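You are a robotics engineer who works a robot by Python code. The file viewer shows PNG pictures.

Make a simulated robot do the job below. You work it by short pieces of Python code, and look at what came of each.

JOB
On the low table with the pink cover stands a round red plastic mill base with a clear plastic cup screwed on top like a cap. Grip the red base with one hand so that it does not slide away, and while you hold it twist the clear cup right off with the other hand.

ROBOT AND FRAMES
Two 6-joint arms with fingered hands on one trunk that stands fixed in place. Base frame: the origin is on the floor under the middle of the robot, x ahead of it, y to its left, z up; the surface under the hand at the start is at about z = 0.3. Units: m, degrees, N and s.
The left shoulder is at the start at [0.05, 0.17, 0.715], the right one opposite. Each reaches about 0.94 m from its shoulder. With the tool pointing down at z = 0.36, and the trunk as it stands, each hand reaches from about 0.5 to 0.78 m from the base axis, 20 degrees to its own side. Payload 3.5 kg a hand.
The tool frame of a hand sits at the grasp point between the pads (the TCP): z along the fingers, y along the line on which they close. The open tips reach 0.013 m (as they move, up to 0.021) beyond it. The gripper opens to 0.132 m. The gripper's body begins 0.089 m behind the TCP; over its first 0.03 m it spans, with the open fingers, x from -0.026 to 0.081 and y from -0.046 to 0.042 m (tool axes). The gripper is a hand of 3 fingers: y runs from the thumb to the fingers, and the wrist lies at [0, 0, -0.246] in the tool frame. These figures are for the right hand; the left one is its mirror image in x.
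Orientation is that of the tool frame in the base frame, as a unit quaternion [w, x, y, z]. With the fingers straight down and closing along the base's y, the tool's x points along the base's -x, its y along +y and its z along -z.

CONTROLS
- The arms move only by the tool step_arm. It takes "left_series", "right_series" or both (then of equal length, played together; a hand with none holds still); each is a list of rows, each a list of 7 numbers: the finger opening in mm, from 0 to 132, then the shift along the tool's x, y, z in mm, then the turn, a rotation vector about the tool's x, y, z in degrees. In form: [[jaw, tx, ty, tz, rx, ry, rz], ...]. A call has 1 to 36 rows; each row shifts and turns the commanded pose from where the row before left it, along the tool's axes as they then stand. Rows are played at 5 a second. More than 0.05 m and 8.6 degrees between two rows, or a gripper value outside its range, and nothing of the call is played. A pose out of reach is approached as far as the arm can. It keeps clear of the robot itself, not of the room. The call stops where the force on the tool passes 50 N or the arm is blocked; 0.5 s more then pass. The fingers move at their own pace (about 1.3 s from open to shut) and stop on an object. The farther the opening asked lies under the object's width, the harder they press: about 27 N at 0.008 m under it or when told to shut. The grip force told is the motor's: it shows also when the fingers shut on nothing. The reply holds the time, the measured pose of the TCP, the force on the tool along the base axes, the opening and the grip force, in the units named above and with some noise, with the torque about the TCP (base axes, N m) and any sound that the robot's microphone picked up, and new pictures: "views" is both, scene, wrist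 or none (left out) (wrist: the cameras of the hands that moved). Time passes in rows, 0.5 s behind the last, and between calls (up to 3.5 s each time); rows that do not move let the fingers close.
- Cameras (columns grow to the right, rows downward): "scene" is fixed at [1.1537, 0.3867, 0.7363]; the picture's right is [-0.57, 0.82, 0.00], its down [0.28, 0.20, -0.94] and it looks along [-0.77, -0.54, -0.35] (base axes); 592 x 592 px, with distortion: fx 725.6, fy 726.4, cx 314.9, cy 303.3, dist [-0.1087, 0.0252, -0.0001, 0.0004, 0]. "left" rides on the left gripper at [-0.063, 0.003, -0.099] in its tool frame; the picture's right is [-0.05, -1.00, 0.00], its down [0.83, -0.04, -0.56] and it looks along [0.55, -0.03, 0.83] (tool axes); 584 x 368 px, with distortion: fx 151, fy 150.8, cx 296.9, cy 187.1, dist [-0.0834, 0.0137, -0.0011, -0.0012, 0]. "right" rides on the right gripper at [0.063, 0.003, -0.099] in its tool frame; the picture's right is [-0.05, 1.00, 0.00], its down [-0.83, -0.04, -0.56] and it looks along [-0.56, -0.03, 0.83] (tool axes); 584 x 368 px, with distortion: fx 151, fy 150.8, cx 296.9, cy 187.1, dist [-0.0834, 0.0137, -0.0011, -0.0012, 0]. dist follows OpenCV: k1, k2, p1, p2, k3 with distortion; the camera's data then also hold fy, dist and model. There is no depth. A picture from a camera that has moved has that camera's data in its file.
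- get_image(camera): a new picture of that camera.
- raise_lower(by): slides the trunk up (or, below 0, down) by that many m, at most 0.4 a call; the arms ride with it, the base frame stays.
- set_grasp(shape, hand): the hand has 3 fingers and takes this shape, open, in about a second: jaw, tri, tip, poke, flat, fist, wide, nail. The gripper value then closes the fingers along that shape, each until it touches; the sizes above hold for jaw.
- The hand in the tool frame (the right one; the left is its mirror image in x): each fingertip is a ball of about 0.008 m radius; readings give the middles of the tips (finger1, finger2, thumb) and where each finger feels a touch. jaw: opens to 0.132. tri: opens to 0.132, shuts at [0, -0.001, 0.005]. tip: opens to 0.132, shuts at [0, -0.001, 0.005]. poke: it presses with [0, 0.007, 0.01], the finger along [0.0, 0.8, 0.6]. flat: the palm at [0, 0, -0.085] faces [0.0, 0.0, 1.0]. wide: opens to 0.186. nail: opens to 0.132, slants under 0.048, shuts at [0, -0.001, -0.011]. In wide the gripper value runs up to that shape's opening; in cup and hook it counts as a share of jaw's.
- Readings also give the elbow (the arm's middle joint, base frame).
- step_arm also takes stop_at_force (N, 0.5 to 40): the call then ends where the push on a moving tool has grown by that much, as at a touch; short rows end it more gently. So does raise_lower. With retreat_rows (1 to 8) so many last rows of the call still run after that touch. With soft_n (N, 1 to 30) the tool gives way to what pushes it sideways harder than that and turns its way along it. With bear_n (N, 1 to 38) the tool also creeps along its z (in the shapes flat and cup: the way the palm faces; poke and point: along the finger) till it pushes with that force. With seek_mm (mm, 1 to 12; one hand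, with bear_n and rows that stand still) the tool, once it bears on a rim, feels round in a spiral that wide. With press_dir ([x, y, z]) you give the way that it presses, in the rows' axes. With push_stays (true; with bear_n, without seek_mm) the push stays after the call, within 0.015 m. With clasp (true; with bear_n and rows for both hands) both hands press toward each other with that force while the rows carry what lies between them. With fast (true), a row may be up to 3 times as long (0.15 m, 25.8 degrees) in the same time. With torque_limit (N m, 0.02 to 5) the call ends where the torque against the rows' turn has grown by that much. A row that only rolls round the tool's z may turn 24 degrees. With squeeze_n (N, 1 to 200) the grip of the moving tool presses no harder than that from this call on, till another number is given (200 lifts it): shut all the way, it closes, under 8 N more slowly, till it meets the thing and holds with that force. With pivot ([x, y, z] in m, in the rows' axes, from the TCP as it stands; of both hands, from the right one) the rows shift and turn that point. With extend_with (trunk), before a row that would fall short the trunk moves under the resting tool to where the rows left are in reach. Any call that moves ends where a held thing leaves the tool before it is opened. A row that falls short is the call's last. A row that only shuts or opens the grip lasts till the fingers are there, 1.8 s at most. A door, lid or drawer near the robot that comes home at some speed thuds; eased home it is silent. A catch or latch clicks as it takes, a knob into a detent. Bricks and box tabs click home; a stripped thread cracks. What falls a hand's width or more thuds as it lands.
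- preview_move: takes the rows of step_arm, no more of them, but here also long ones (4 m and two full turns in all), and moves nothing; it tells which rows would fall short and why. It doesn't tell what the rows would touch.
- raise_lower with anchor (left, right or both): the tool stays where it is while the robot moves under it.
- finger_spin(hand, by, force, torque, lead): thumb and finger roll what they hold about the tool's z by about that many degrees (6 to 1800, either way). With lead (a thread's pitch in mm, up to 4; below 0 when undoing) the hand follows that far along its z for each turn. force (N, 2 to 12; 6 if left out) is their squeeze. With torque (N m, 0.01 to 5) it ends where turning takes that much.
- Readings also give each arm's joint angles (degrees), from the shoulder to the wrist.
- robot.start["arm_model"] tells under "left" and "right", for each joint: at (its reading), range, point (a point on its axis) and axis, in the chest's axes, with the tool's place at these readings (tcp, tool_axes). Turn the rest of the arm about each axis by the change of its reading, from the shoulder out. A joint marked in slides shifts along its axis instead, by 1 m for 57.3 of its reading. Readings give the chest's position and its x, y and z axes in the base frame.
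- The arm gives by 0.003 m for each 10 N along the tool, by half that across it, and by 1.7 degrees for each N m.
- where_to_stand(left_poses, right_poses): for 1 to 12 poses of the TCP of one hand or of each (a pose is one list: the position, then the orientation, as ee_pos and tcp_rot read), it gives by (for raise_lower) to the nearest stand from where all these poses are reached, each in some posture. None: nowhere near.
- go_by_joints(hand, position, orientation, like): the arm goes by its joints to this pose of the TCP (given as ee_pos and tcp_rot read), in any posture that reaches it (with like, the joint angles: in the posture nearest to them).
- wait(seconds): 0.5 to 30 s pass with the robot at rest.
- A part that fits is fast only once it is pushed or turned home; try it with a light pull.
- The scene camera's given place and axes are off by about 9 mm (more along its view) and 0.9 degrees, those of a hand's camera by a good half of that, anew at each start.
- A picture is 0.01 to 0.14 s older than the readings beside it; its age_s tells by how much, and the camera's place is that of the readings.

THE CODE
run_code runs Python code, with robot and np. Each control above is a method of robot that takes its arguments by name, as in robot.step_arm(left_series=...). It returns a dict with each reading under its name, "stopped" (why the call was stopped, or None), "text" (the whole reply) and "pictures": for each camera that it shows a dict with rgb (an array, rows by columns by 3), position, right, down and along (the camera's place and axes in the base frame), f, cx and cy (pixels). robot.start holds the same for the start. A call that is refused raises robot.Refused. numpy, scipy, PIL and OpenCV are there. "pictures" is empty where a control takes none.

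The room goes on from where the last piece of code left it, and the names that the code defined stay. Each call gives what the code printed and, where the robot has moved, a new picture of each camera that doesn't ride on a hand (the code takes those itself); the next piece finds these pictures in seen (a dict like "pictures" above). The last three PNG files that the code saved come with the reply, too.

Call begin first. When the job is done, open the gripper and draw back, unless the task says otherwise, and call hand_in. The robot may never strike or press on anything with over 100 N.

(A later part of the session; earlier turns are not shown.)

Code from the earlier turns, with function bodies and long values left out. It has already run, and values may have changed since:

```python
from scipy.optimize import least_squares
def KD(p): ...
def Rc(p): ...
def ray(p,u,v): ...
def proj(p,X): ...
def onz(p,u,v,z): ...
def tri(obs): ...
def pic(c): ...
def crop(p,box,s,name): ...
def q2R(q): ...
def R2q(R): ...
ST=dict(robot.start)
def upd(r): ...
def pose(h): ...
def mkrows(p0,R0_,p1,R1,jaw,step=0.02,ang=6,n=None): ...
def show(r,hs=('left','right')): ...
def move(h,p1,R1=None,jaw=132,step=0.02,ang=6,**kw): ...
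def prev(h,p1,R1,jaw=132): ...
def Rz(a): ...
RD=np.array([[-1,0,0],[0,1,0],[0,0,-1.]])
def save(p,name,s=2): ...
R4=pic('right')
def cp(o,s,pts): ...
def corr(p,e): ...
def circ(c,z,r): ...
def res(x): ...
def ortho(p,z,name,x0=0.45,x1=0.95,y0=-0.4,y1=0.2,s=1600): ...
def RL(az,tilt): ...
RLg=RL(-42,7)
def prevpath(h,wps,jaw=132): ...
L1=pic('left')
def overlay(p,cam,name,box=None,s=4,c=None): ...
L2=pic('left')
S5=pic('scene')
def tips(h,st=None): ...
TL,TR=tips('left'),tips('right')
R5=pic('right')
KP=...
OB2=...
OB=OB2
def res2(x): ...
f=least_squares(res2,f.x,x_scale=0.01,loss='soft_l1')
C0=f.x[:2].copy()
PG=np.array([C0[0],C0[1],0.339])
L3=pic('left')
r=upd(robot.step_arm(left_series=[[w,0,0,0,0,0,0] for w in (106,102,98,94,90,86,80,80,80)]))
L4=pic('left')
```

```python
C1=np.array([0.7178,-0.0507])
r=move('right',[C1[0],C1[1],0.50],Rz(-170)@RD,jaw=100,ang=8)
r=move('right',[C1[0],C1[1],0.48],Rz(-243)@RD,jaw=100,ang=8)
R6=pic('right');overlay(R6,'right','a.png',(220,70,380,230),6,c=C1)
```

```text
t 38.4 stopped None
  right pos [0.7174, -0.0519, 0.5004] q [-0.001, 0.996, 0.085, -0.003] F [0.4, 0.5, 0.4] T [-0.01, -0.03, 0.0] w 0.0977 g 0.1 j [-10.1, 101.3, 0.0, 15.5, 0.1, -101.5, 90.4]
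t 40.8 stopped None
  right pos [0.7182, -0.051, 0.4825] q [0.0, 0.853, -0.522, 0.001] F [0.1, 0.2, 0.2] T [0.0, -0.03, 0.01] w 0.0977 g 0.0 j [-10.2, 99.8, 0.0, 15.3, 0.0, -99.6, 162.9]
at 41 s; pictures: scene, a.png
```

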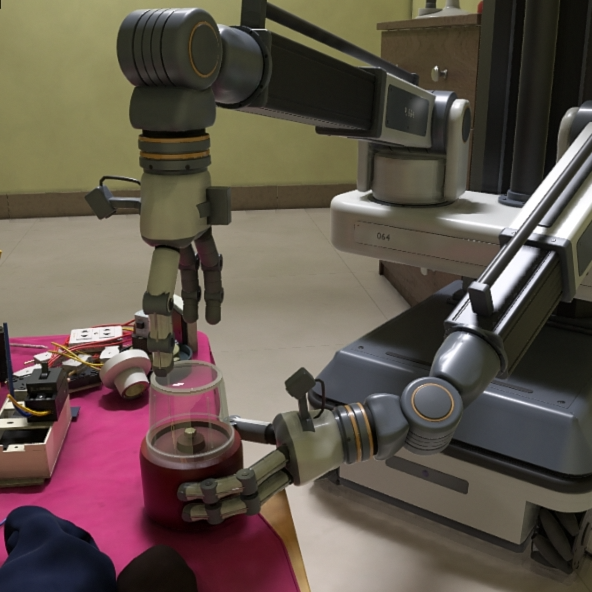

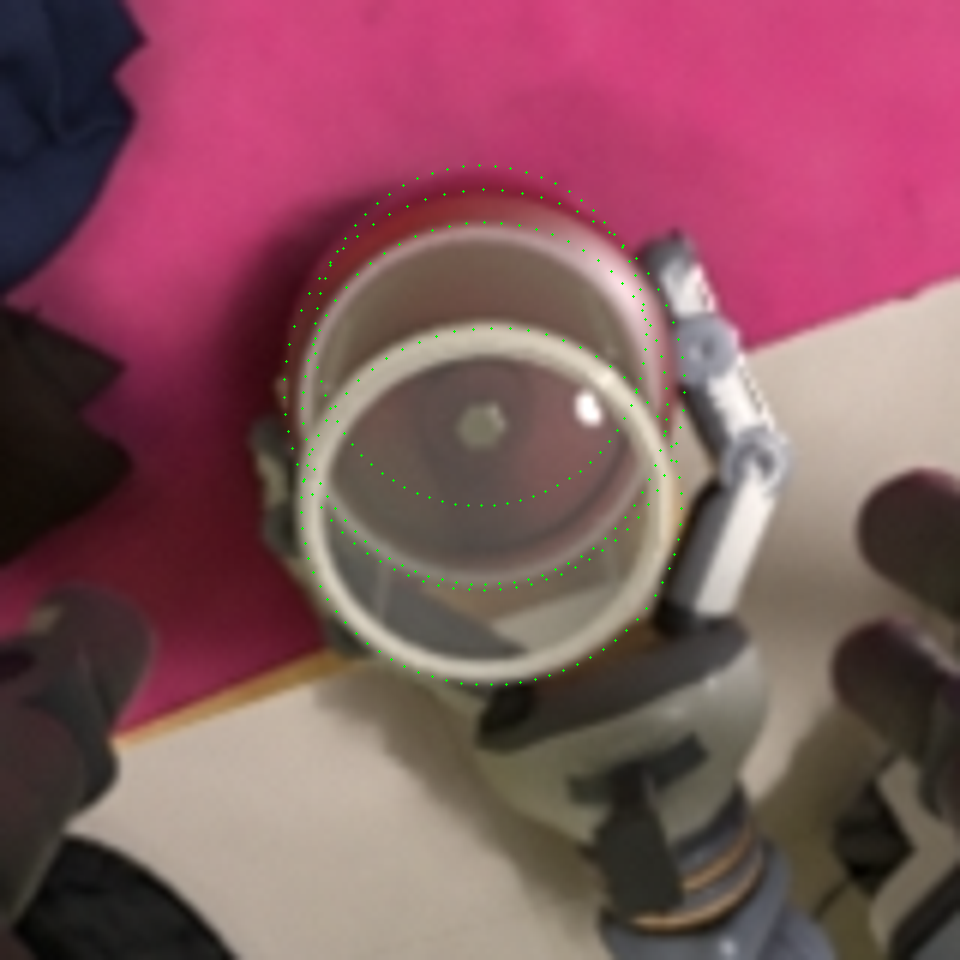

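```python
r=move('right',[C1[0],C1[1],0.413],Rz(-243)@RD,jaw=100,step=0.008,stop_at_force=4)
if not r['stopped']:
    r=upd(robot.step_arm(right_series=[[w,0,0,0,0,0,0] for w in (94,88,82,78,74,70,66,60,60,60,60)]));show(r);print(r['text'])
R7=pic('right');save(R7,'right.png');L5=pic('left');save(L5,'left.png')
```

```text
t 44.1 stopped None
  right pos [0.7195, -0.0494, 0.4115] q [0.0, 0.852, -0.523, 0.0] F [0.6, -0.6, 0.1] T [-0.01, -0.01, -0.04] w 0.0977 g 0.0 j [-10.2, 93.9, 0.0, 14.9, 0.0, -93.8, 163.3]
t 47.0 stopped None
  left pos [0.7186, -0.051, 0.338] q [0.62, 0.268, 0.698, -0.239] F [0.1, -0.4, 0.2] T [-0.01, -0.01, 0.02] w 0.0925 g 27.2 j [-6.7, 63.6, 0.0, 7.3, 113.7, -38.9, -34.3]
  right pos [0.7194, -0.0494, 0.4114] q [0.001, 0.852, -0.523, -0.001] F [-0.8, -0.4, -0.4] T [-0.02, 0.05, 0.0] w 0.0662 g 20.6 j [-10.2, 93.9, 0.0, 15.0, 0.0, -93.9, 163.3]
time: 47.0
left_ee_pos: [0.7186, -0.051, 0.338]
left_tcp_rot: [0.62, 0.268, 0.698, -0.239]
left_wrist_force: [0.1, -0.4, 0.2]
left_mean force: [0.0, -0.23, -0.06]
left_wrist_torque: [-0.01, -0.01, 0.02]
left_width: 0.0925
left_grasp_force: 27.2
left_shape: jaw
left_fingertips: [[-0.0122, 0.055, 0.0053], [0.0116, 0.0555, 0.0064], [0.0005, -0.0545, 0.0048]]
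left_touch: [[-0.0106, 0.05, 0.0052], [0.0125, 0.0503, 0.0053], [0.0006, -0.0493, -0.0005]]
left_joint angles: [-6.7, 63.6, 0.0, 7.3, 113.7, -38.9, -34.3]
left_elbow: [0.4485, 0.1235, 0.4131]
right_ee_pos: [0.7194, -0.0494, 0.4114]
right_tcp_rot: [0.001, 0.852, -0.523, -0.001]
right_wrist_force: [-0.8, -0.4, -0.4]
right_mean force: [-0.14, -0.04, -0.05]
right_wrist_torque: [-0.02, 0.05, 0.0]
right_width: 0.0662
right_grasp_force: 20.6
right_shape: jaw
right_fingertips: [[0.0121, 0.0403, 0.0045], [-0.0118, 0.0398, 0.0043], [0.001, -0.0426, 0.0031]]
right_touch: [[0.0097, 0.0355, 0.006], [-0.0095, 0.0349, 0.0067], [0.0005, -0.0381, 0.0049]]
right_joint angles: [-10.2, 93.9, 0.0, 15.0, 0.0, -93.9, 163.3]
right_elbow: [0.6191, -0.0677, 0.652]
right joints allow a turn about the tool's z of: [10.0, -330.0]
trunk travel left (down, up): [-0.1, 0.61]
chest position: [0.0002, 0.0, 0.6116]
chest axes: [[1.0, 0.0, -0.0011], [0.0, 1.0, 0.0], [0.0011, 0.0, 1.0]]
at 47 s; pictures: scene, right.png, left.png
```

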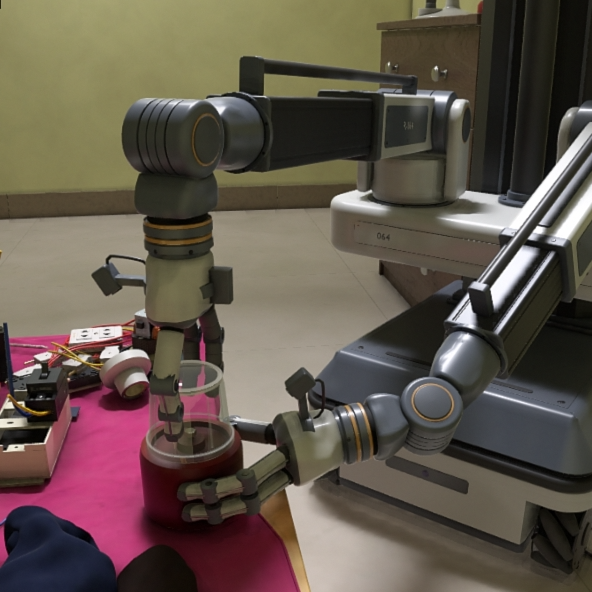

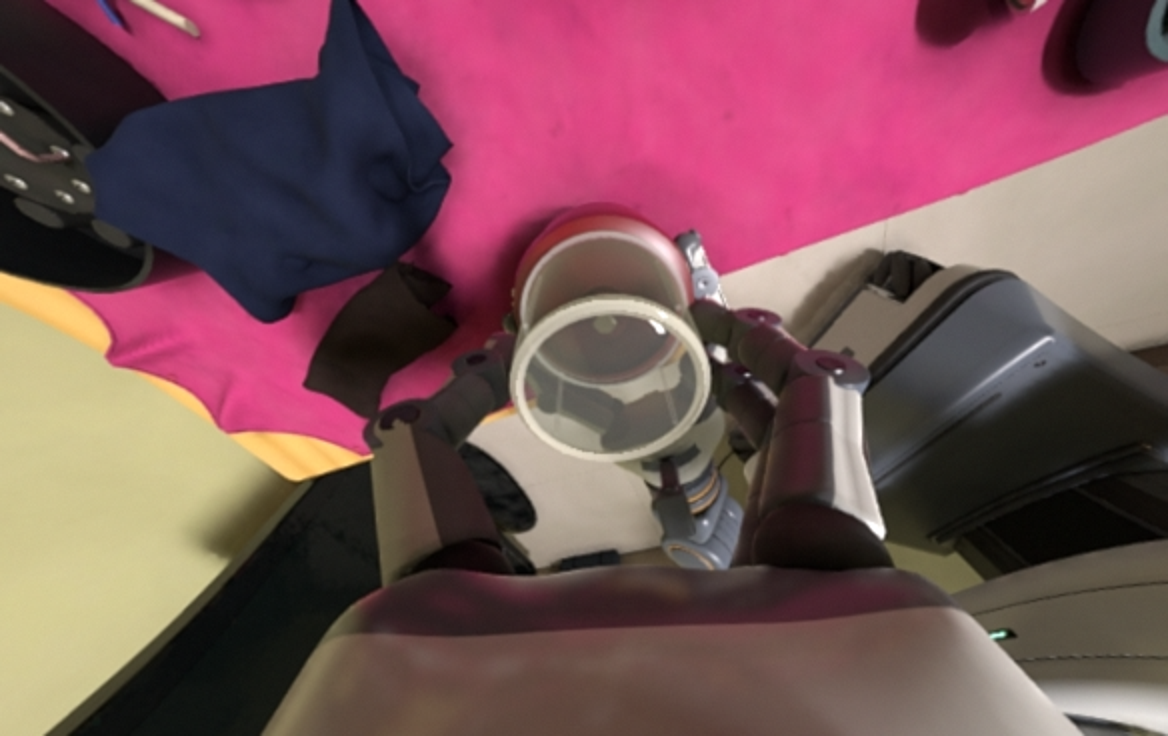

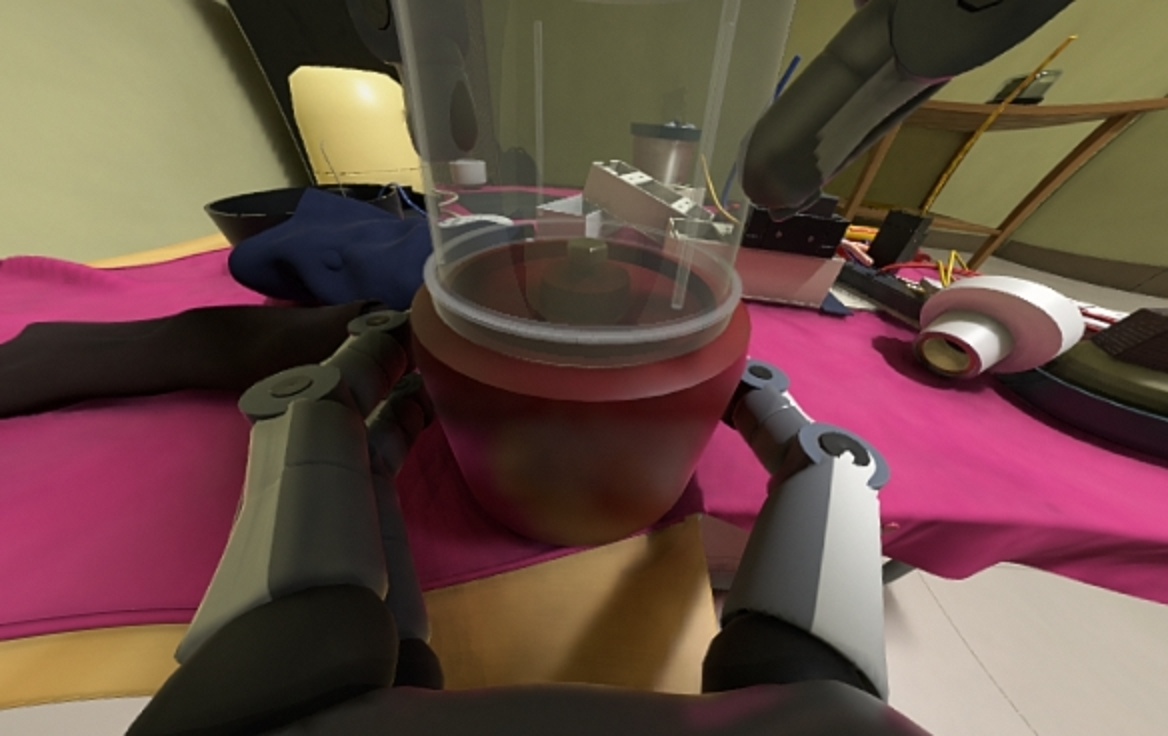

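```python
JW=50
r=upd(robot.step_arm(right_series=[[JW,0,0,0,0,0,0]]*3));show(r,['right'])
def twist(deg,n,lead=0.0,**kw):
    r=upd(robot.step_arm(right_series=[[JW,0,0,-lead*deg/360/n,0,0,-deg/n]]*n,**kw));show(r)
    print('  touch',r.get('right_touch'),[l for l in r['text'].split('\n') if 'sound' in l.lower() or 'heard' in l.lower()])
    return r
for i in range(3):
    r=twist(10,4,torque_limit=2.5)
    if r['stopped']:break
L6=pic('left');save(L6,'left.png')
```

```text
t 47.9 stopped None
  right pos [0.7194, -0.0494, 0.4114] q [0.0, 0.853, -0.522, 0.0] F [-0.2, -0.6, 0.4] T [-0.03, 0.02, 0.02] w 0.0658 g 26.9 j [-10.2, 93.9, 0.0, 14.9, 0.0, -93.9, 163.3]
t 49.2 stopped None
  left pos [0.7184, -0.0508, 0.3381] q [0.62, 0.266, 0.699, -0.236] F [-1.1, 0.2, 0.4] T [0.0, -0.01, 0.24] w 0.0926 g 27.3 j [-6.8, 63.6, 0.0, 7.3, 114.3, -38.5, -34.8]
  right pos [0.7185, -0.0485, 0.4107] q [0.001, 0.894, -0.449, 0.001] F [-0.6, -0.4, 0.3] T [0.0, 0.07, -0.2] w 0.0657 g 27.1 j [-10.3, 93.9, 0.0, 14.9, -0.2, -93.8, 153.7]
  touch [[0.0097, 0.0358, 0.0061], [-0.0101, 0.036, 0.0065], [0.0017, -0.0378, 0.0049]] []
t 50.3 stopped None
  left pos [0.7186, -0.0509, 0.338] q [0.62, 0.268, 0.698, -0.238] F [-1.0, 0.2, -0.2] T [-0.04, 0.02, 0.1] w 0.0926 g 27.0 j [-6.8, 63.6, 0.0, 7.3, 114.1, -38.6, -34.6]
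  right pos [0.7188, -0.0486, 0.4109] q [-0.001, 0.93, -0.369, 0.0] F [0.5, 0.6, 0.4] T [-0.02, 0.02, -0.12] w 0.0657 g 27.0 j [-10.2, 93.9, 0.0, 14.9, 0.0, -93.8, 143.5]
  touch [[0.0099, 0.0349, 0.0061], [-0.0109, 0.0354, 0.0058], [0.0019, -0.0378, 0.0058]] []
t 51.4 stopped None
  left pos [0.7184, -0.0511, 0.338] q [0.619, 0.268, 0.699, -0.237] F [-0.8, -0.7, 0.5] T [0.02, -0.05, 0.0] w 0.0923 g 27.4 j [-6.7, 63.6, 0.0, 7.3, 113.9, -38.8, -34.5]
  right pos [0.7185, -0.049, 0.4111] q [0.0, 0.958, -0.286, 0.001] F [0.4, 0.4, 0.8] T [0.03, -0.05, -0.05] w 0.0657 g 27.1 j [-10.3, 94.0, 0.0, 14.9, -0.2, -93.8, 133.6]
  touch [[0.0097, 0.0349, 0.0064], [-0.0104, 0.0355, 0.0057], [0.0004, -0.0374, 0.0049]] []
at 51 s; pictures: scene, left.png
```

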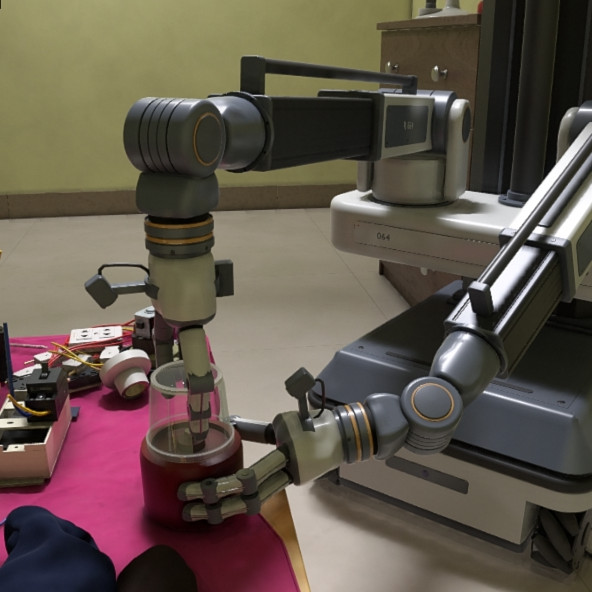

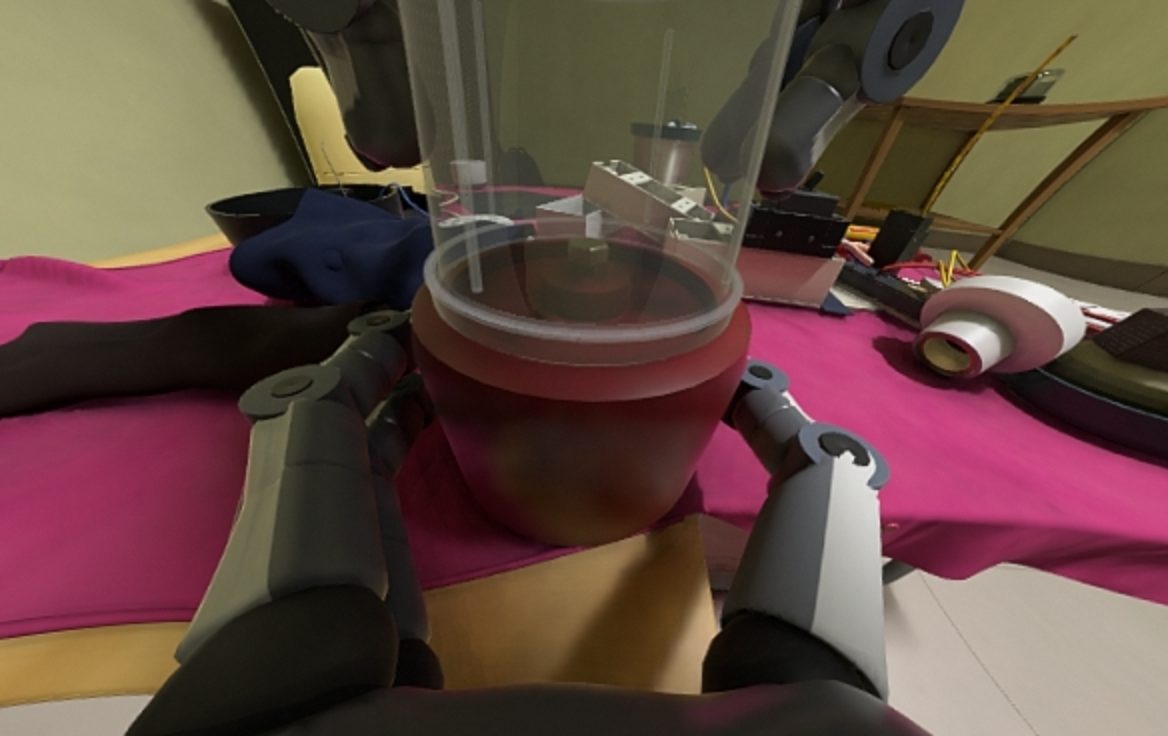

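```python
for i in range(4):
    r=twist(30,6,lead=3.0,torque_limit=0.8)
    if r['stopped'] or np.linalg.norm(r['right_wrist_force'])>8:break
L7=pic('left');save(L7,'left.png')
```

```text
t 52.9 stopped None
  left pos [0.7184, -0.0511, 0.338] q [0.62, 0.267, 0.699, -0.238] F [-0.4, -1.8, -0.1] T [-0.06, 0.03, 0.01] w 0.0923 g 26.9 j [-6.7, 63.6, 0.0, 7.3, 113.9, -38.9, -34.4]
  right pos [0.7186, -0.0488, 0.4112] q [0.0, 1.0, -0.024, 0.003] F [0.0, -0.7, 1.1] T [-0.01, 0.0, -0.05] w 0.0657 g 26.7 j [-10.3, 94.0, 0.0, 14.9, -0.1, -93.7, 103.0]
  touch [[0.0097, 0.0345, 0.0056], [-0.0105, 0.0357, 0.0058], [0.0017, -0.0386, 0.0053]] []
t 54.5 stopped None
  left pos [0.7195, -0.0505, 0.3381] q [0.62, 0.268, 0.698, -0.237] F [-1.5, -0.2, -0.2] T [0.0, 0.02, 0.05] w 0.0923 g 27.5 j [-6.7, 63.6, 0.0, 7.3, 113.9, -38.9, -34.5]
  right pos [0.7177, -0.0485, 0.411] q [0.001, 0.972, 0.233, 0.0] F [1.4, -1.0, 1.6] T [-0.05, -0.04, 0.0] w 0.0655 g 27.2 j [-10.3, 94.0, 0.0, 14.9, -0.2, -93.8, 73.3]
  touch [[0.0099, 0.0353, 0.0062], [-0.0103, 0.0352, 0.0068], [0.0014, -0.038, 0.0057]] []
t 56.0 stopped None
  left pos [0.7195, -0.0505, 0.338] q [0.619, 0.267, 0.699, -0.237] F [-1.2, 0.6, -0.6] T [-0.01, -0.01, 0.03] w 0.0923 g 26.4 j [-6.7, 63.6, 0.0, 7.3, 113.9, -38.9, -34.4]
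  right pos [0.7179, -0.0486, 0.4112] q [0.001, 0.878, 0.478, -0.001] F [1.5, -1.2, 2.3] T [0.01, -0.1, -0.03] w 0.0655 g 27.1 j [-10.3, 94.0, 0.0, 14.9, -0.1, -94.0, 43.2]
  touch [[0.0105, 0.0347, 0.0058], [-0.0105, 0.0355, 0.0061], [0.002, -0.0378, 0.0052]] []
t 57.5 stopped None
  left pos [0.7196, -0.0506, 0.3379] q [0.619, 0.267, 0.699, -0.237] F [-0.6, -0.5, -0.5] T [0.0, 0.03, 0.05] w 0.0923 g 27.5 j [-6.7, 63.6, 0.0, 7.3, 113.9, -38.9, -34.4]
  right pos [0.7182, -0.0489, 0.4114] q [0.002, 0.724, 0.689, 0.0] F [0.9, -0.6, 4.3] T [-0.01, 0.02, -0.05] w 0.0655 g 27.2 j [-10.3, 94.0, 0.0, 14.9, -0.1, -93.9, 13.1]
  touch [[0.01, 0.0351, 0.0061], [-0.0099, 0.0341, 0.0069], [0.001, -0.0378, 0.0046]] []
at 57 s; pictures: scene, left.png
```

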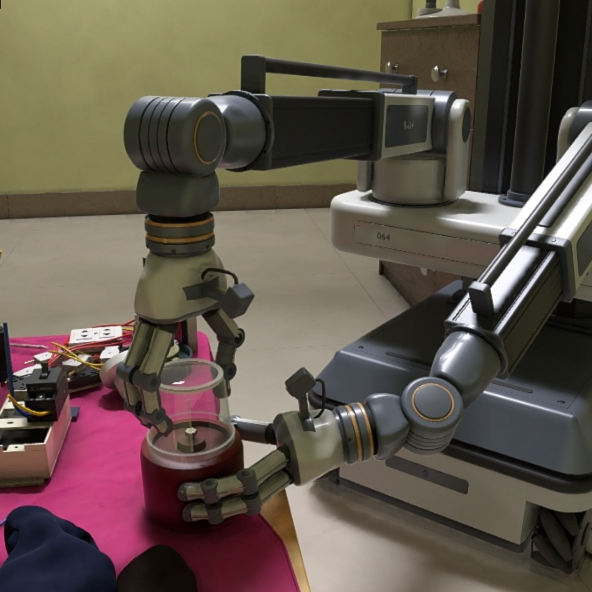

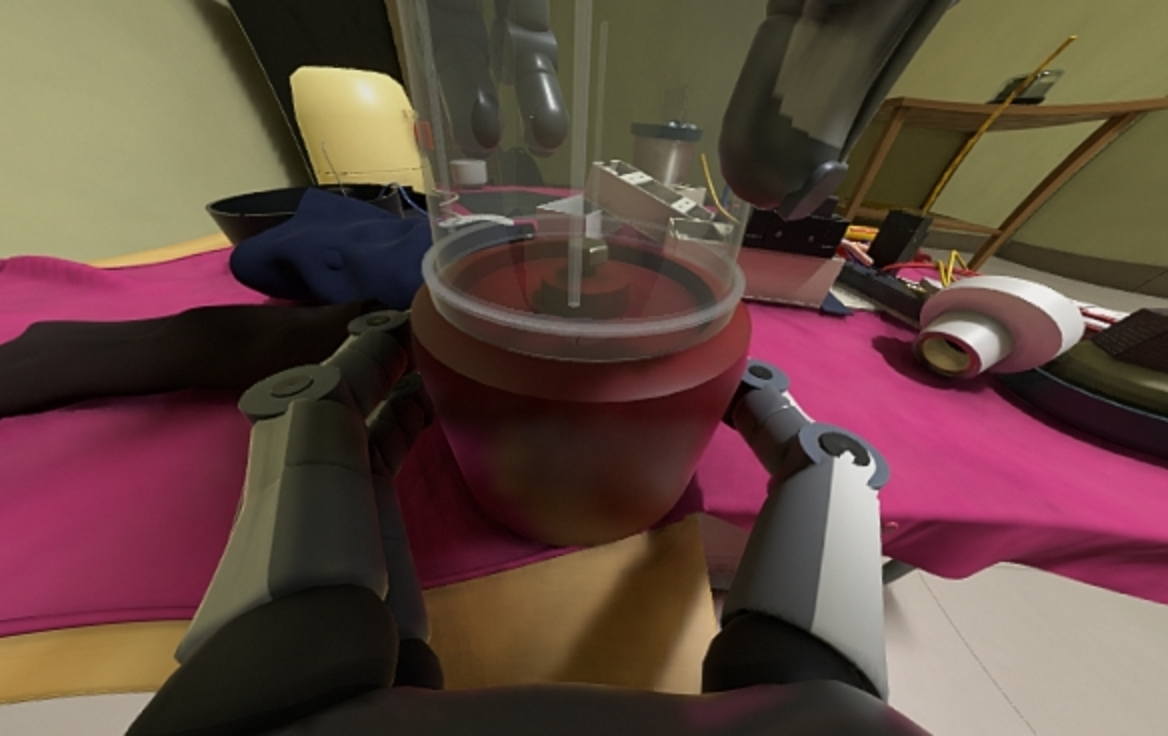

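```python
for i in range(5):
    fz=ST['right_wrist_force'][2]
    up=np.clip(0.33+0.2*(fz+1.0),0,1.5)
    r=twist(30,6,lead=up*12,torque_limit=0.8)
    if r['stopped'] or np.linalg.norm(r['right_wrist_force'])>10:break
L8=pic('left');save(L8,'left.png')
```

```text
t 59.1 stopped None
  left pos [0.7196, -0.0506, 0.3381] q [0.619, 0.267, 0.699, -0.237] F [-0.8, 1.0, -0.4] T [0.02, -0.05, 0.03] w 0.0923 g 27.0 j [-6.7, 63.6, 0.0, 7.3, 113.8, -38.9, -34.4]
  right pos [0.7176, -0.0494, 0.4139] q [0.0, 0.523, 0.852, 0.0] F [2.8, -1.0, 1.9] T [0.01, -0.04, -0.03] w 0.0654 g 27.3 j [-10.3, 94.1, 0.0, 14.9, 0.0, -93.9, -16.7]
  touch [[0.0093, 0.0342, 0.0061], [-0.01, 0.0353, 0.0063], [0.0007, -0.0379, 0.0052]] []
t 60.8 stopped None
  left pos [0.7197, -0.0509, 0.338] q [0.62, 0.268, 0.699, -0.237] F [-0.5, -0.2, -0.1] T [0.03, -0.07, 0.0] w 0.0923 g 27.1 j [-6.7, 63.6, 0.0, 7.3, 113.8, -38.9, -34.4]
  right pos [0.7178, -0.0501, 0.413] q [0.002, 0.282, 0.959, 0.001] F [2.1, 1.1, 0.0] T [0.04, -0.04, 0.01] w 0.0654 g 27.0 j [-10.2, 94.2, 0.0, 14.8, 0.0, -93.9, -47.0]
  touch [[0.0101, 0.0346, 0.0054], [-0.0102, 0.0353, 0.0059], [0.0012, -0.0384, 0.0045]] []
t 62.4 stopped None
  left pos [0.7198, -0.0508, 0.3379] q [0.619, 0.269, 0.698, -0.239] F [-0.6, -0.5, -0.1] T [0.0, -0.03, 0.02] w 0.0923 g 26.8 j [-6.7, 63.6, 0.0, 7.3, 113.8, -38.9, -34.3]
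  right pos [0.7171, -0.049, 0.4127] q [0.002, 0.025, 1.0, 0.001] F [1.5, -0.3, -1.1] T [0.02, -0.04, 0.01] w 0.0654 g 27.1 j [-10.3, 94.2, 0.0, 14.8, -0.1, -93.8, -76.9]
  touch [[0.0102, 0.0342, 0.0054], [-0.01, 0.035, 0.0058], [0.001, -0.0381, 0.005]] []
t 64.1 stopped None
  left pos [0.7198, -0.0508, 0.3379] q [0.619, 0.269, 0.698, -0.238] F [-0.6, 0.1, 0.2] T [0.0, -0.02, 0.03] w 0.0923 g 27.2 j [-6.7, 63.6, 0.0, 7.3, 113.8, -38.9, -34.4]
  right pos [0.7182, -0.0494, 0.4154] q [0.001, -0.235, 0.972, 0.001] F [0.6, -1.1, -0.8] T [0.0, -0.04, 0.01] w 0.0654 g 26.9 j [-10.2, 94.3, 0.0, 14.9, 0.1, -94.1, -107.0]
  touch [[0.01, 0.0347, 0.0058], [-0.0101, 0.0348, 0.0062], [0.0013, -0.038, 0.0049]] []
t 65.7 stopped None
  left pos [0.7199, -0.0508, 0.3379] q [0.619, 0.268, 0.698, -0.239] F [0.1, -0.2, 0.4] T [-0.03, 0.0, 0.0] w 0.0923 g 26.9 j [-6.7, 63.6, 0.0, 7.3, 113.7, -38.9, -34.3]
  right pos [0.7187, -0.0489, 0.4149] q [0.0, -0.477, 0.879, -0.001] F [-0.4, 0.1, -0.6] T [0.02, 0.02, 0.0] w 0.0654 g 26.9 j [-10.3, 94.3, 0.0, 14.9, -0.1, -94.2, -136.7]
  touch [[0.0101, 0.0354, 0.0062], [-0.0104, 0.0348, 0.0057], [0.0021, -0.0389, 0.005]] []
at 66 s; pictures: scene, left.png
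```

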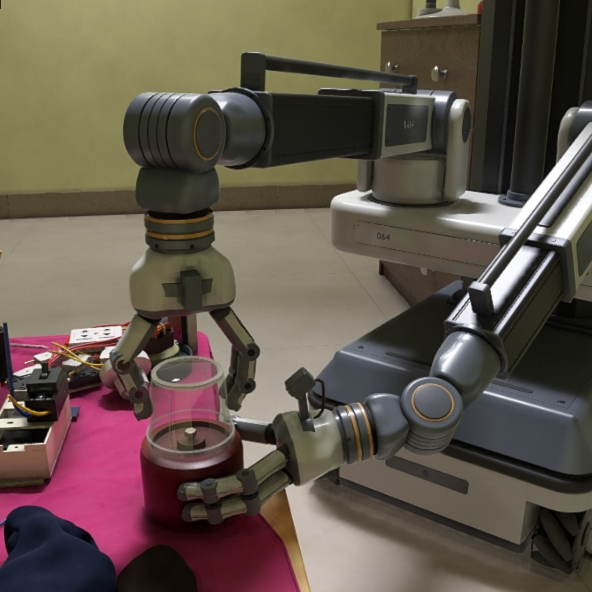

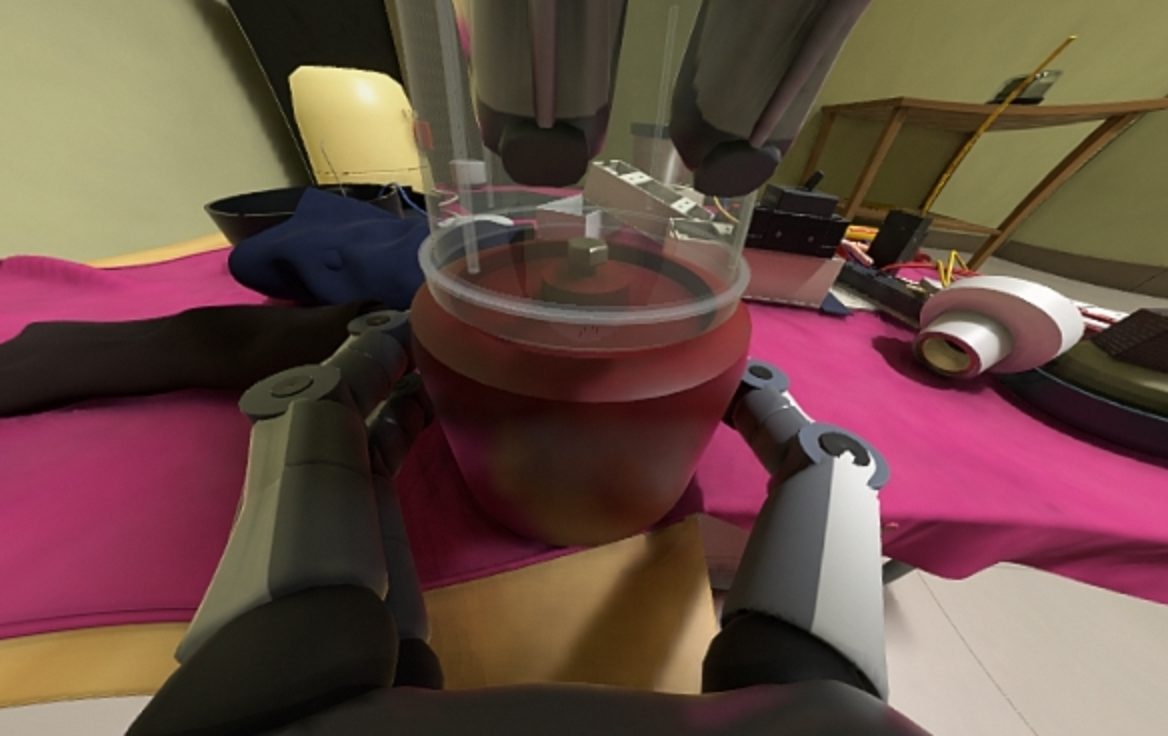

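```python
r=twist(28,6,lead=4,torque_limit=0.8)
for i in range(3):
    r=upd(robot.step_arm(right_series=[[JW,0,0,-0.7,0,0,0]]*3+[[JW,0,0,0,0,0,0]]*3,stop_at_force=4));show(r);print(r.get('right_mean force'),r.get('left_mean force'))
    if r['stopped'] or r['right_wrist_force'][2]<-3.5:break
L9=pic('left');save(L9,'left.png')
```

```text
t 67.3 stopped None
  left pos [0.7199, -0.0508, 0.3379] q [0.619, 0.268, 0.698, -0.239] F [-0.6, -1.1, -0.4] T [-0.03, 0.0, -0.01] w 0.0923 g 27.5 j [-6.7, 63.6, 0.0, 7.3, 113.7, -38.9, -34.3]
  right pos [0.7183, -0.0492, 0.4162] q [0.001, -0.677, 0.736, 0.0] F [-0.9, 0.4, 0.3] T [0.02, 0.0, 0.0] w 0.0654 g 26.8 j [-10.2, 94.4, 0.0, 14.9, -0.1, -94.2, -164.8]
  touch [[0.0108, 0.035, 0.0062], [-0.0101, 0.0351, 0.006], [0.0017, -0.0371, 0.0047]] []
t 68.7 stopped None
  left pos [0.7199, -0.0508, 0.3379] q [0.619, 0.268, 0.698, -0.239] F [-0.4, -0.5, -1.6] T [0.03, -0.01, 0.05] w 0.0923 g 27.2 j [-6.7, 63.6, 0.0, 7.3, 113.7, -38.9, -34.3]
  right pos [0.7173, -0.0489, 0.4175] q [0.001, -0.675, 0.737, 0.0] F [-1.1, 0.5, -1.1] T [0.01, -0.02, -0.01] w 0.0657 g 27.2 j [-10.3, 94.5, 0.0, 14.8, -0.1, -94.3, -164.7]
[-0.33, 0.12, -0.28] [-0.36, -0.19, -0.18]
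t 70.1 stopped None
  left pos [0.7199, -0.0508, 0.3379] q [0.619, 0.268, 0.698, -0.239] F [-0.4, -0.9, 0.0] T [0.0, -0.02, 0.01] w 0.0923 g 26.8 j [-6.7, 63.6, 0.0, 7.3, 113.7, -38.9, -34.3]
  right pos [0.7176, -0.0487, 0.4206] q [0.001, -0.675, 0.737, 0.0] F [0.0, -0.2, 0.0] T [0.0, -0.04, -0.03] w 0.0657 g 27.3 j [-10.3, 94.7, 0.0, 14.9, -0.1, -94.5, -164.7]
[0.06, 0.36, -0.71] [-0.14, -0.67, 0.02]
t 71.7 stopped None
  left pos [0.7199, -0.0508, 0.3379] q [0.619, 0.268, 0.698, -0.239] F [0.4, 0.4, 0.7] T [0.0, 0.0, -0.01] w 0.0923 g 27.2 j [-6.7, 63.6, 0.0, 7.3, 113.7, -38.9, -34.3]
  right pos [0.7182, -0.0494, 0.4214] q [0.001, -0.675, 0.737, 0.0] F [1.1, -0.3, -1.4] T [0.0, 0.02, 0.04] w 0.0657 g 26.9 j [-10.3, 94.8, 0.0, 14.9, -0.1, -94.6, -164.7]
[-0.12, 0.13, -0.45] [0.04, -0.2, -0.05]
at 72 s; pictures: scene, left.png
```

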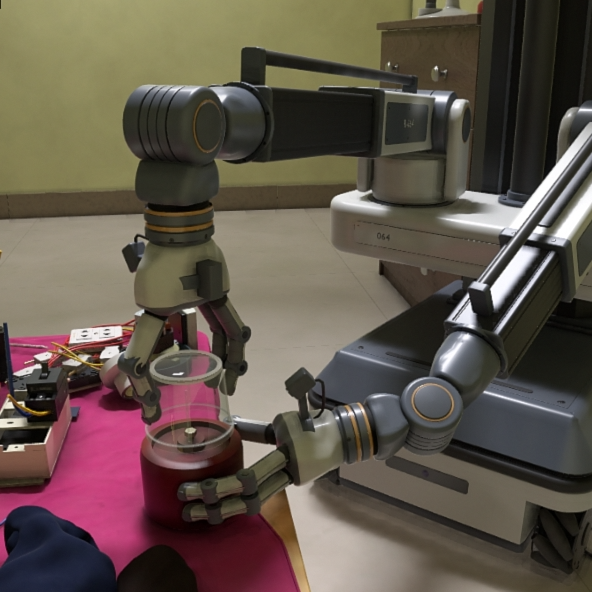

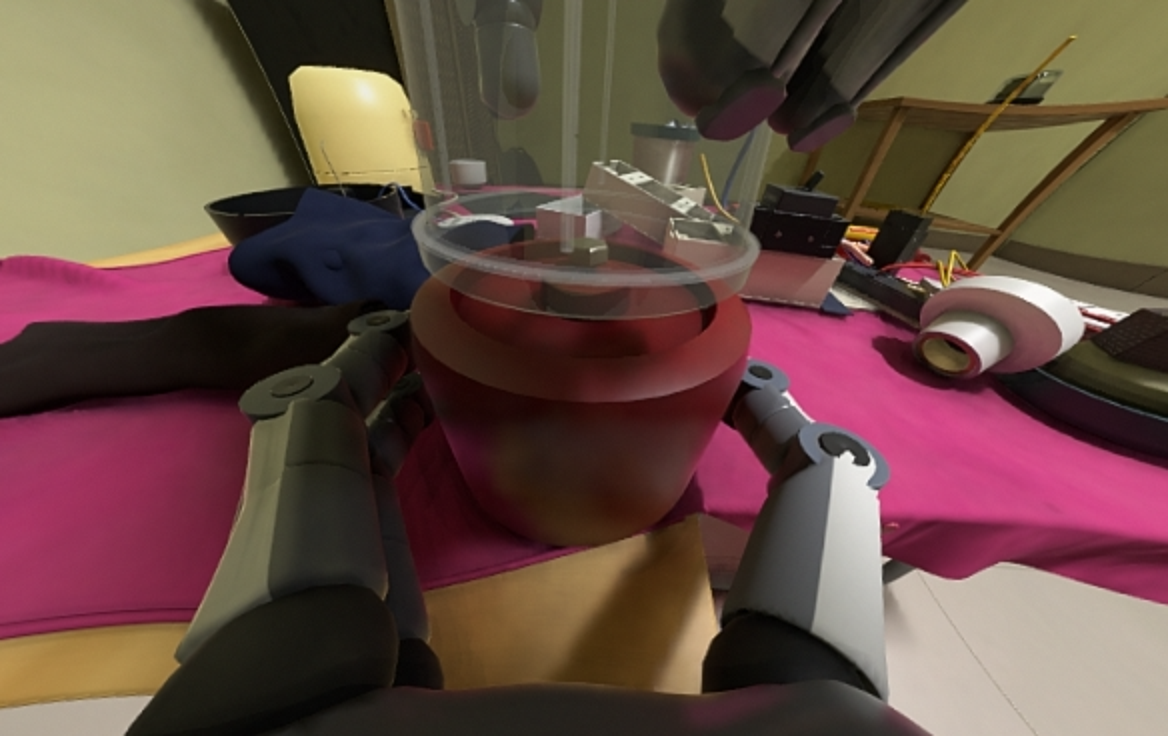

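```python
p,R=pose('right')
r=move('right',[p[0],p[1],0.475],jaw=JW,step=0.006,stop_at_force=5)
save(pic('scene'),'a.png',1)
if not r['stopped']:
    r=move('right',[0.675,-0.18,0.47],Rz(70)@RD,jaw=JW,step=0.01,ang=4)
    r=move('right',[0.675,-0.18,0.385],Rz(70)@RD,jaw=JW,step=0.008,stop_at_force=4)
save(pic('right'),'right.png');save(pic('left'),'left.png')
```

```text
t 74.5 stopped None
  right pos [0.7174, -0.0483, 0.4752] q [0.001, -0.675, 0.737, 0.0] F [0.3, -0.3, -0.9] T [0.0, -0.05, -0.05] w 0.0653 g 27.3 j [-10.3, 99.3, 0.0, 15.3, -0.1, -99.1, -164.7]
t 77.7 stopped None
  right pos [0.6748, -0.1811, 0.4698] q [-0.001, -0.575, 0.818, -0.001] F [-0.9, -0.4, -1.2] T [0.01, -0.05, -0.03] w 0.0653 g 26.9 j [1.0, 99.6, 0.0, 12.2, -0.2, -99.5, -161.3]
t 81.6 stopped None
  right pos [0.6765, -0.1806, 0.3851] q [0.001, -0.574, 0.819, -0.001] F [0.0, -1.1, -1.2] T [-0.02, 0.02, 0.0] w 0.0653 g 26.9 j [0.9, 91.9, 0.0, 11.8, -0.1, -91.7, -160.9]
at 82 s; pictures: scene, a.png, right.png, left.png
```

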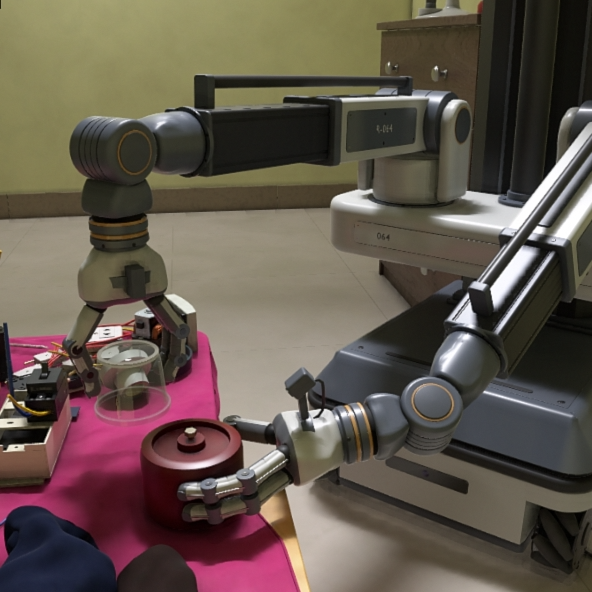

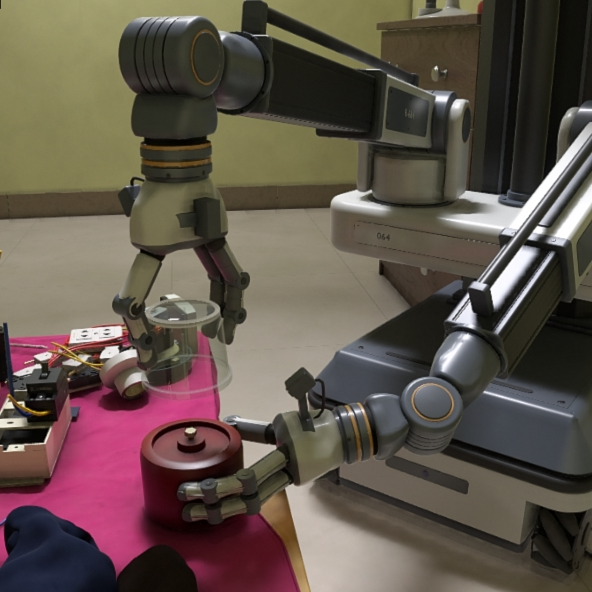

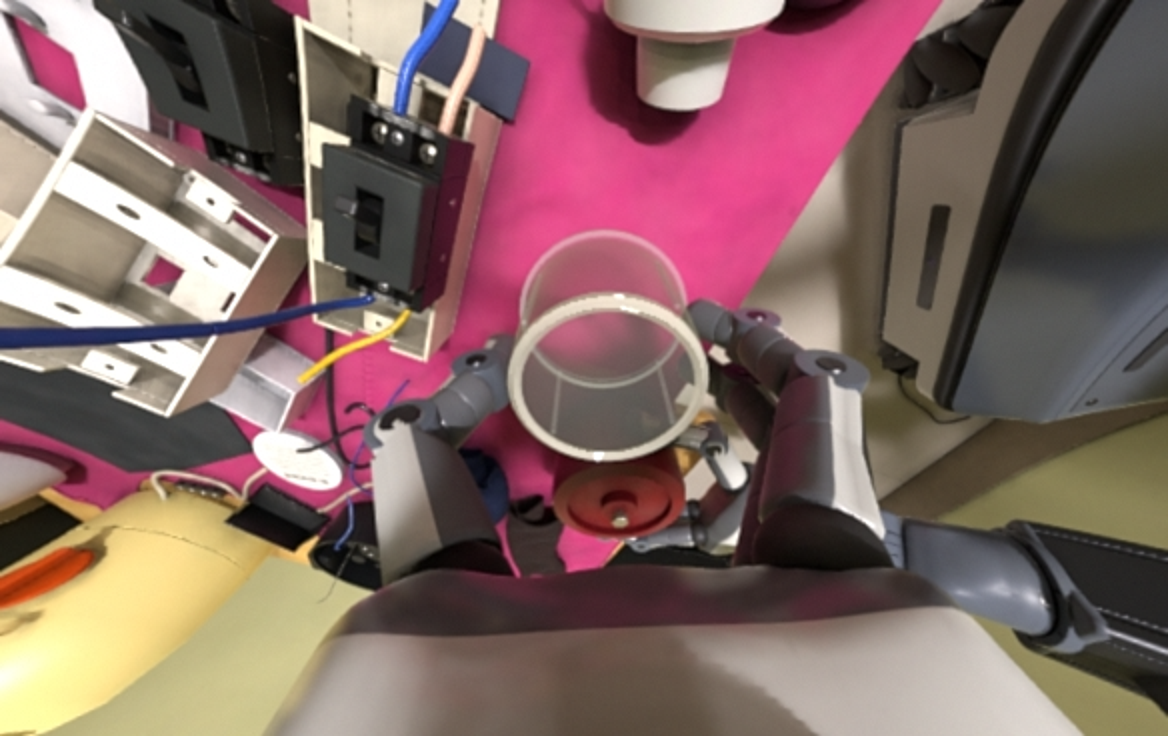

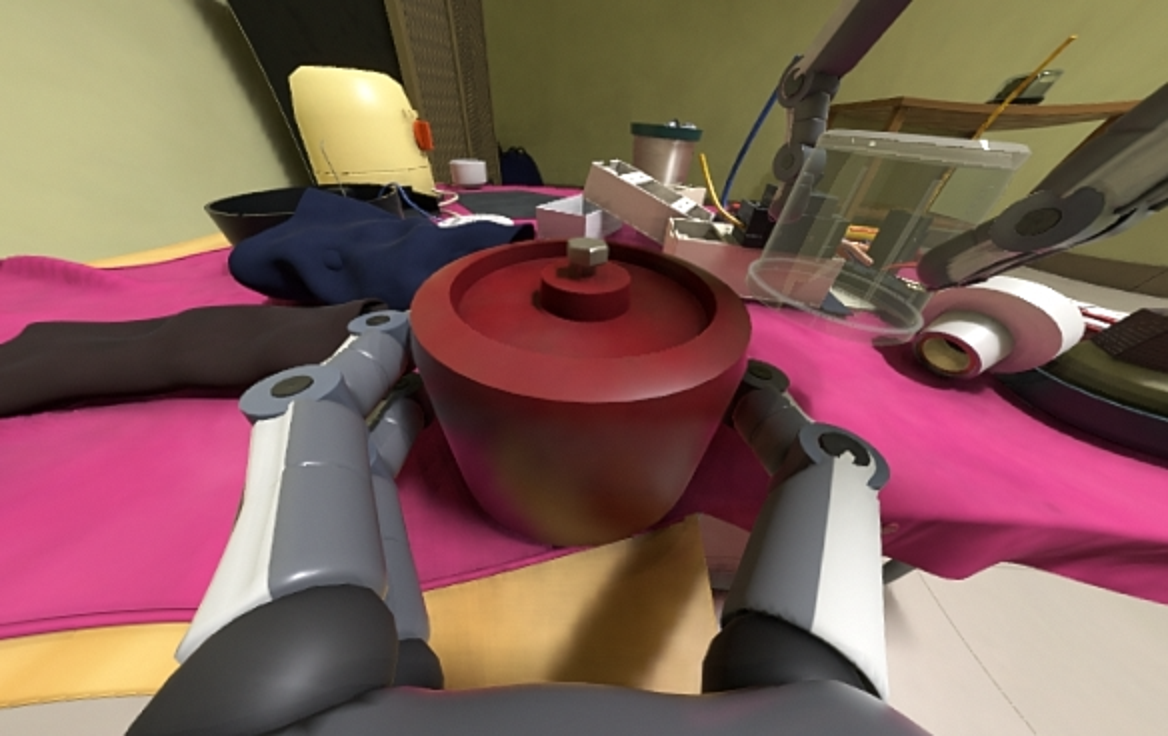

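```python
r=move('right',[0.676,-0.18,0.353],jaw=JW,step=0.005,stop_at_force=3)
if not r['stopped']:
    r=upd(robot.step_arm(right_series=[[JW,0,0,0.8,0,0,0]]*24,stop_at_force=2.5));show(r,['right'])
r=upd(robot.wait(seconds=0.6));show(r,['right']);print(r.get('right_mean force'))
save(pic('left'),'left.png')
```

```text
t 83.5 stopped None
  right pos [0.6755, -0.1799, 0.3527] q [0.001, -0.574, 0.819, -0.001] F [-0.2, 0.0, -1.2] T [-0.03, -0.01, 0.01] w 0.0653 g 26.9 j [0.8, 88.9, 0.0, 11.7, -0.1, -88.7, -160.8]
t 87.7 stopped stopped in row 19 (right hand): the force on the tool changed by as much as was asked; the commanded pose now lies on the row's line, as far along as the tool got
  right pos [0.6761, -0.179, 0.3408] q [0.002, -0.574, 0.819, -0.002] F [-0.3, -0.6, 1.4] T [-0.01, -0.02, -0.02] w 0.0653 g 27.2 j [0.8, 87.9, 0.0, 11.8, -0.1, -87.6, -160.8]
t 88.3 stopped None
  right pos [0.6761, -0.1789, 0.3408] q [0.002, -0.574, 0.819, -0.002] F [-0.1, -0.4, 0.7] T [-0.05, 0.01, 0.02] w 0.0653 g 27.0 j [0.8, 87.9, 0.0, 11.8, -0.1, -87.6, -160.8]
[0.02, -0.9, 1.29]
at 88 s; pictures: scene, left.png
```

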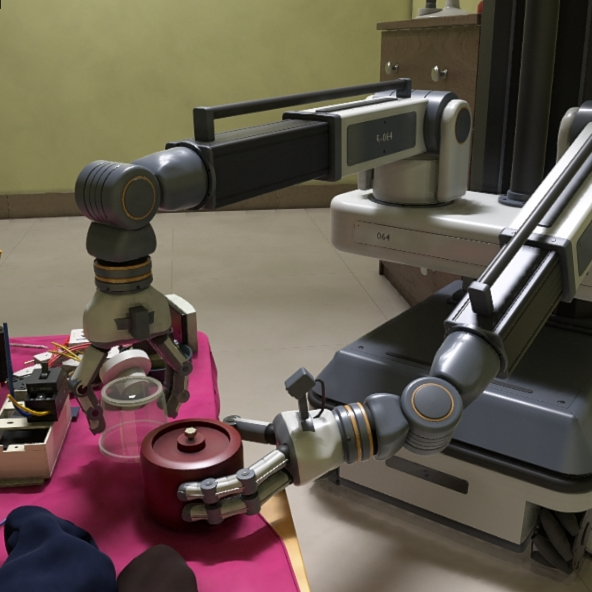

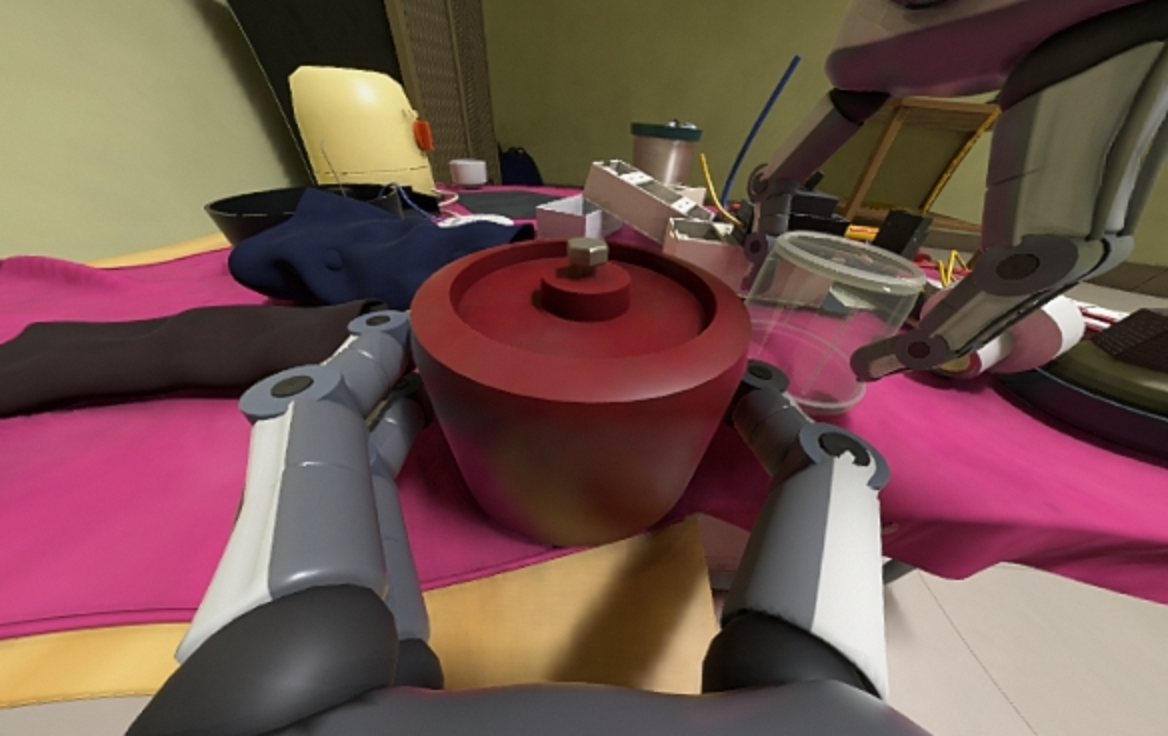

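```python
r=upd(robot.step_arm(right_series=[[w,0,0,0,0,0,0] for w in (62,68,74,82,90,96,96)]));show(r,['right']);print(r.get('right_touch'))
p,R=pose('right')
r=move('right',[p[0],p[1],0.42],jaw=96,step=0.008,stop_at_force=4)
r=move('right',[0.66,-0.19,0.55],jaw=96,step=0.015)
r=upd(robot.step_arm(left_series=[[w,0,0,0,0,0,0] for w in (88,94,100,108,118,128,132,132)]));show(r,['left']);print(r.get('left_touch'))
r=move('left',PG-0.14*RLg[:,2],RLg,jaw=132,step=0.008,stop_at_force=4)
save(pic('left'),'left.png');save(pic('right'),'right.png')
```

```text
t 91.1 stopped None
  right pos [0.6757, -0.1793, 0.3411] q [0.001, -0.574, 0.819, -0.001] F [-1.0, 0.3, 0.6] T [-0.01, -0.02, -0.03] w 0.0944 g 0.2 j [0.9, 87.9, 0.0, 11.8, -0.1, -87.7, -160.8]
None
t 94.7 stopped None
  right pos [0.6753, -0.1789, 0.4204] q [0.001, -0.574, 0.819, -0.001] F [-0.5, -0.2, -0.1] T [0.0, 0.01, 0.01] w 0.0944 g 0.0 j [0.7, 95.1, 0.0, 11.9, -0.1, -94.8, -160.7]
t 96.9 stopped None
  right pos [0.6597, -0.1908, 0.5483] q [0.001, -0.574, 0.819, -0.001] F [-0.5, 0.8, -0.7] T [0.01, -0.01, 0.0] w 0.0945 g 0.0 j [1.8, 106.8, 0.0, 12.3, -0.1, -106.6, -161.8]
t 99.4 stopped None
  left pos [0.7199, -0.0508, 0.338] q [0.619, 0.268, 0.699, -0.238] F [0.1, -0.2, 0.4] T [0.03, -0.02, -0.02] w 0.1319 g 0.0 j [-6.7, 63.6, 0.0, 7.3, 113.7, -38.9, -34.3]
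None
t 105.4 stopped None
  left pos [0.6172, 0.0424, 0.3568] q [0.619, 0.268, 0.698, -0.238] F [0.6, -0.3, 0.1] T [0.01, 0.02, 0.02] w 0.1319 g 0.1 j [5.4, 59.8, 0.0, 1.6, 107.8, -50.2, -34.0]
at 105 s; pictures: scene, left.png, right.png
```

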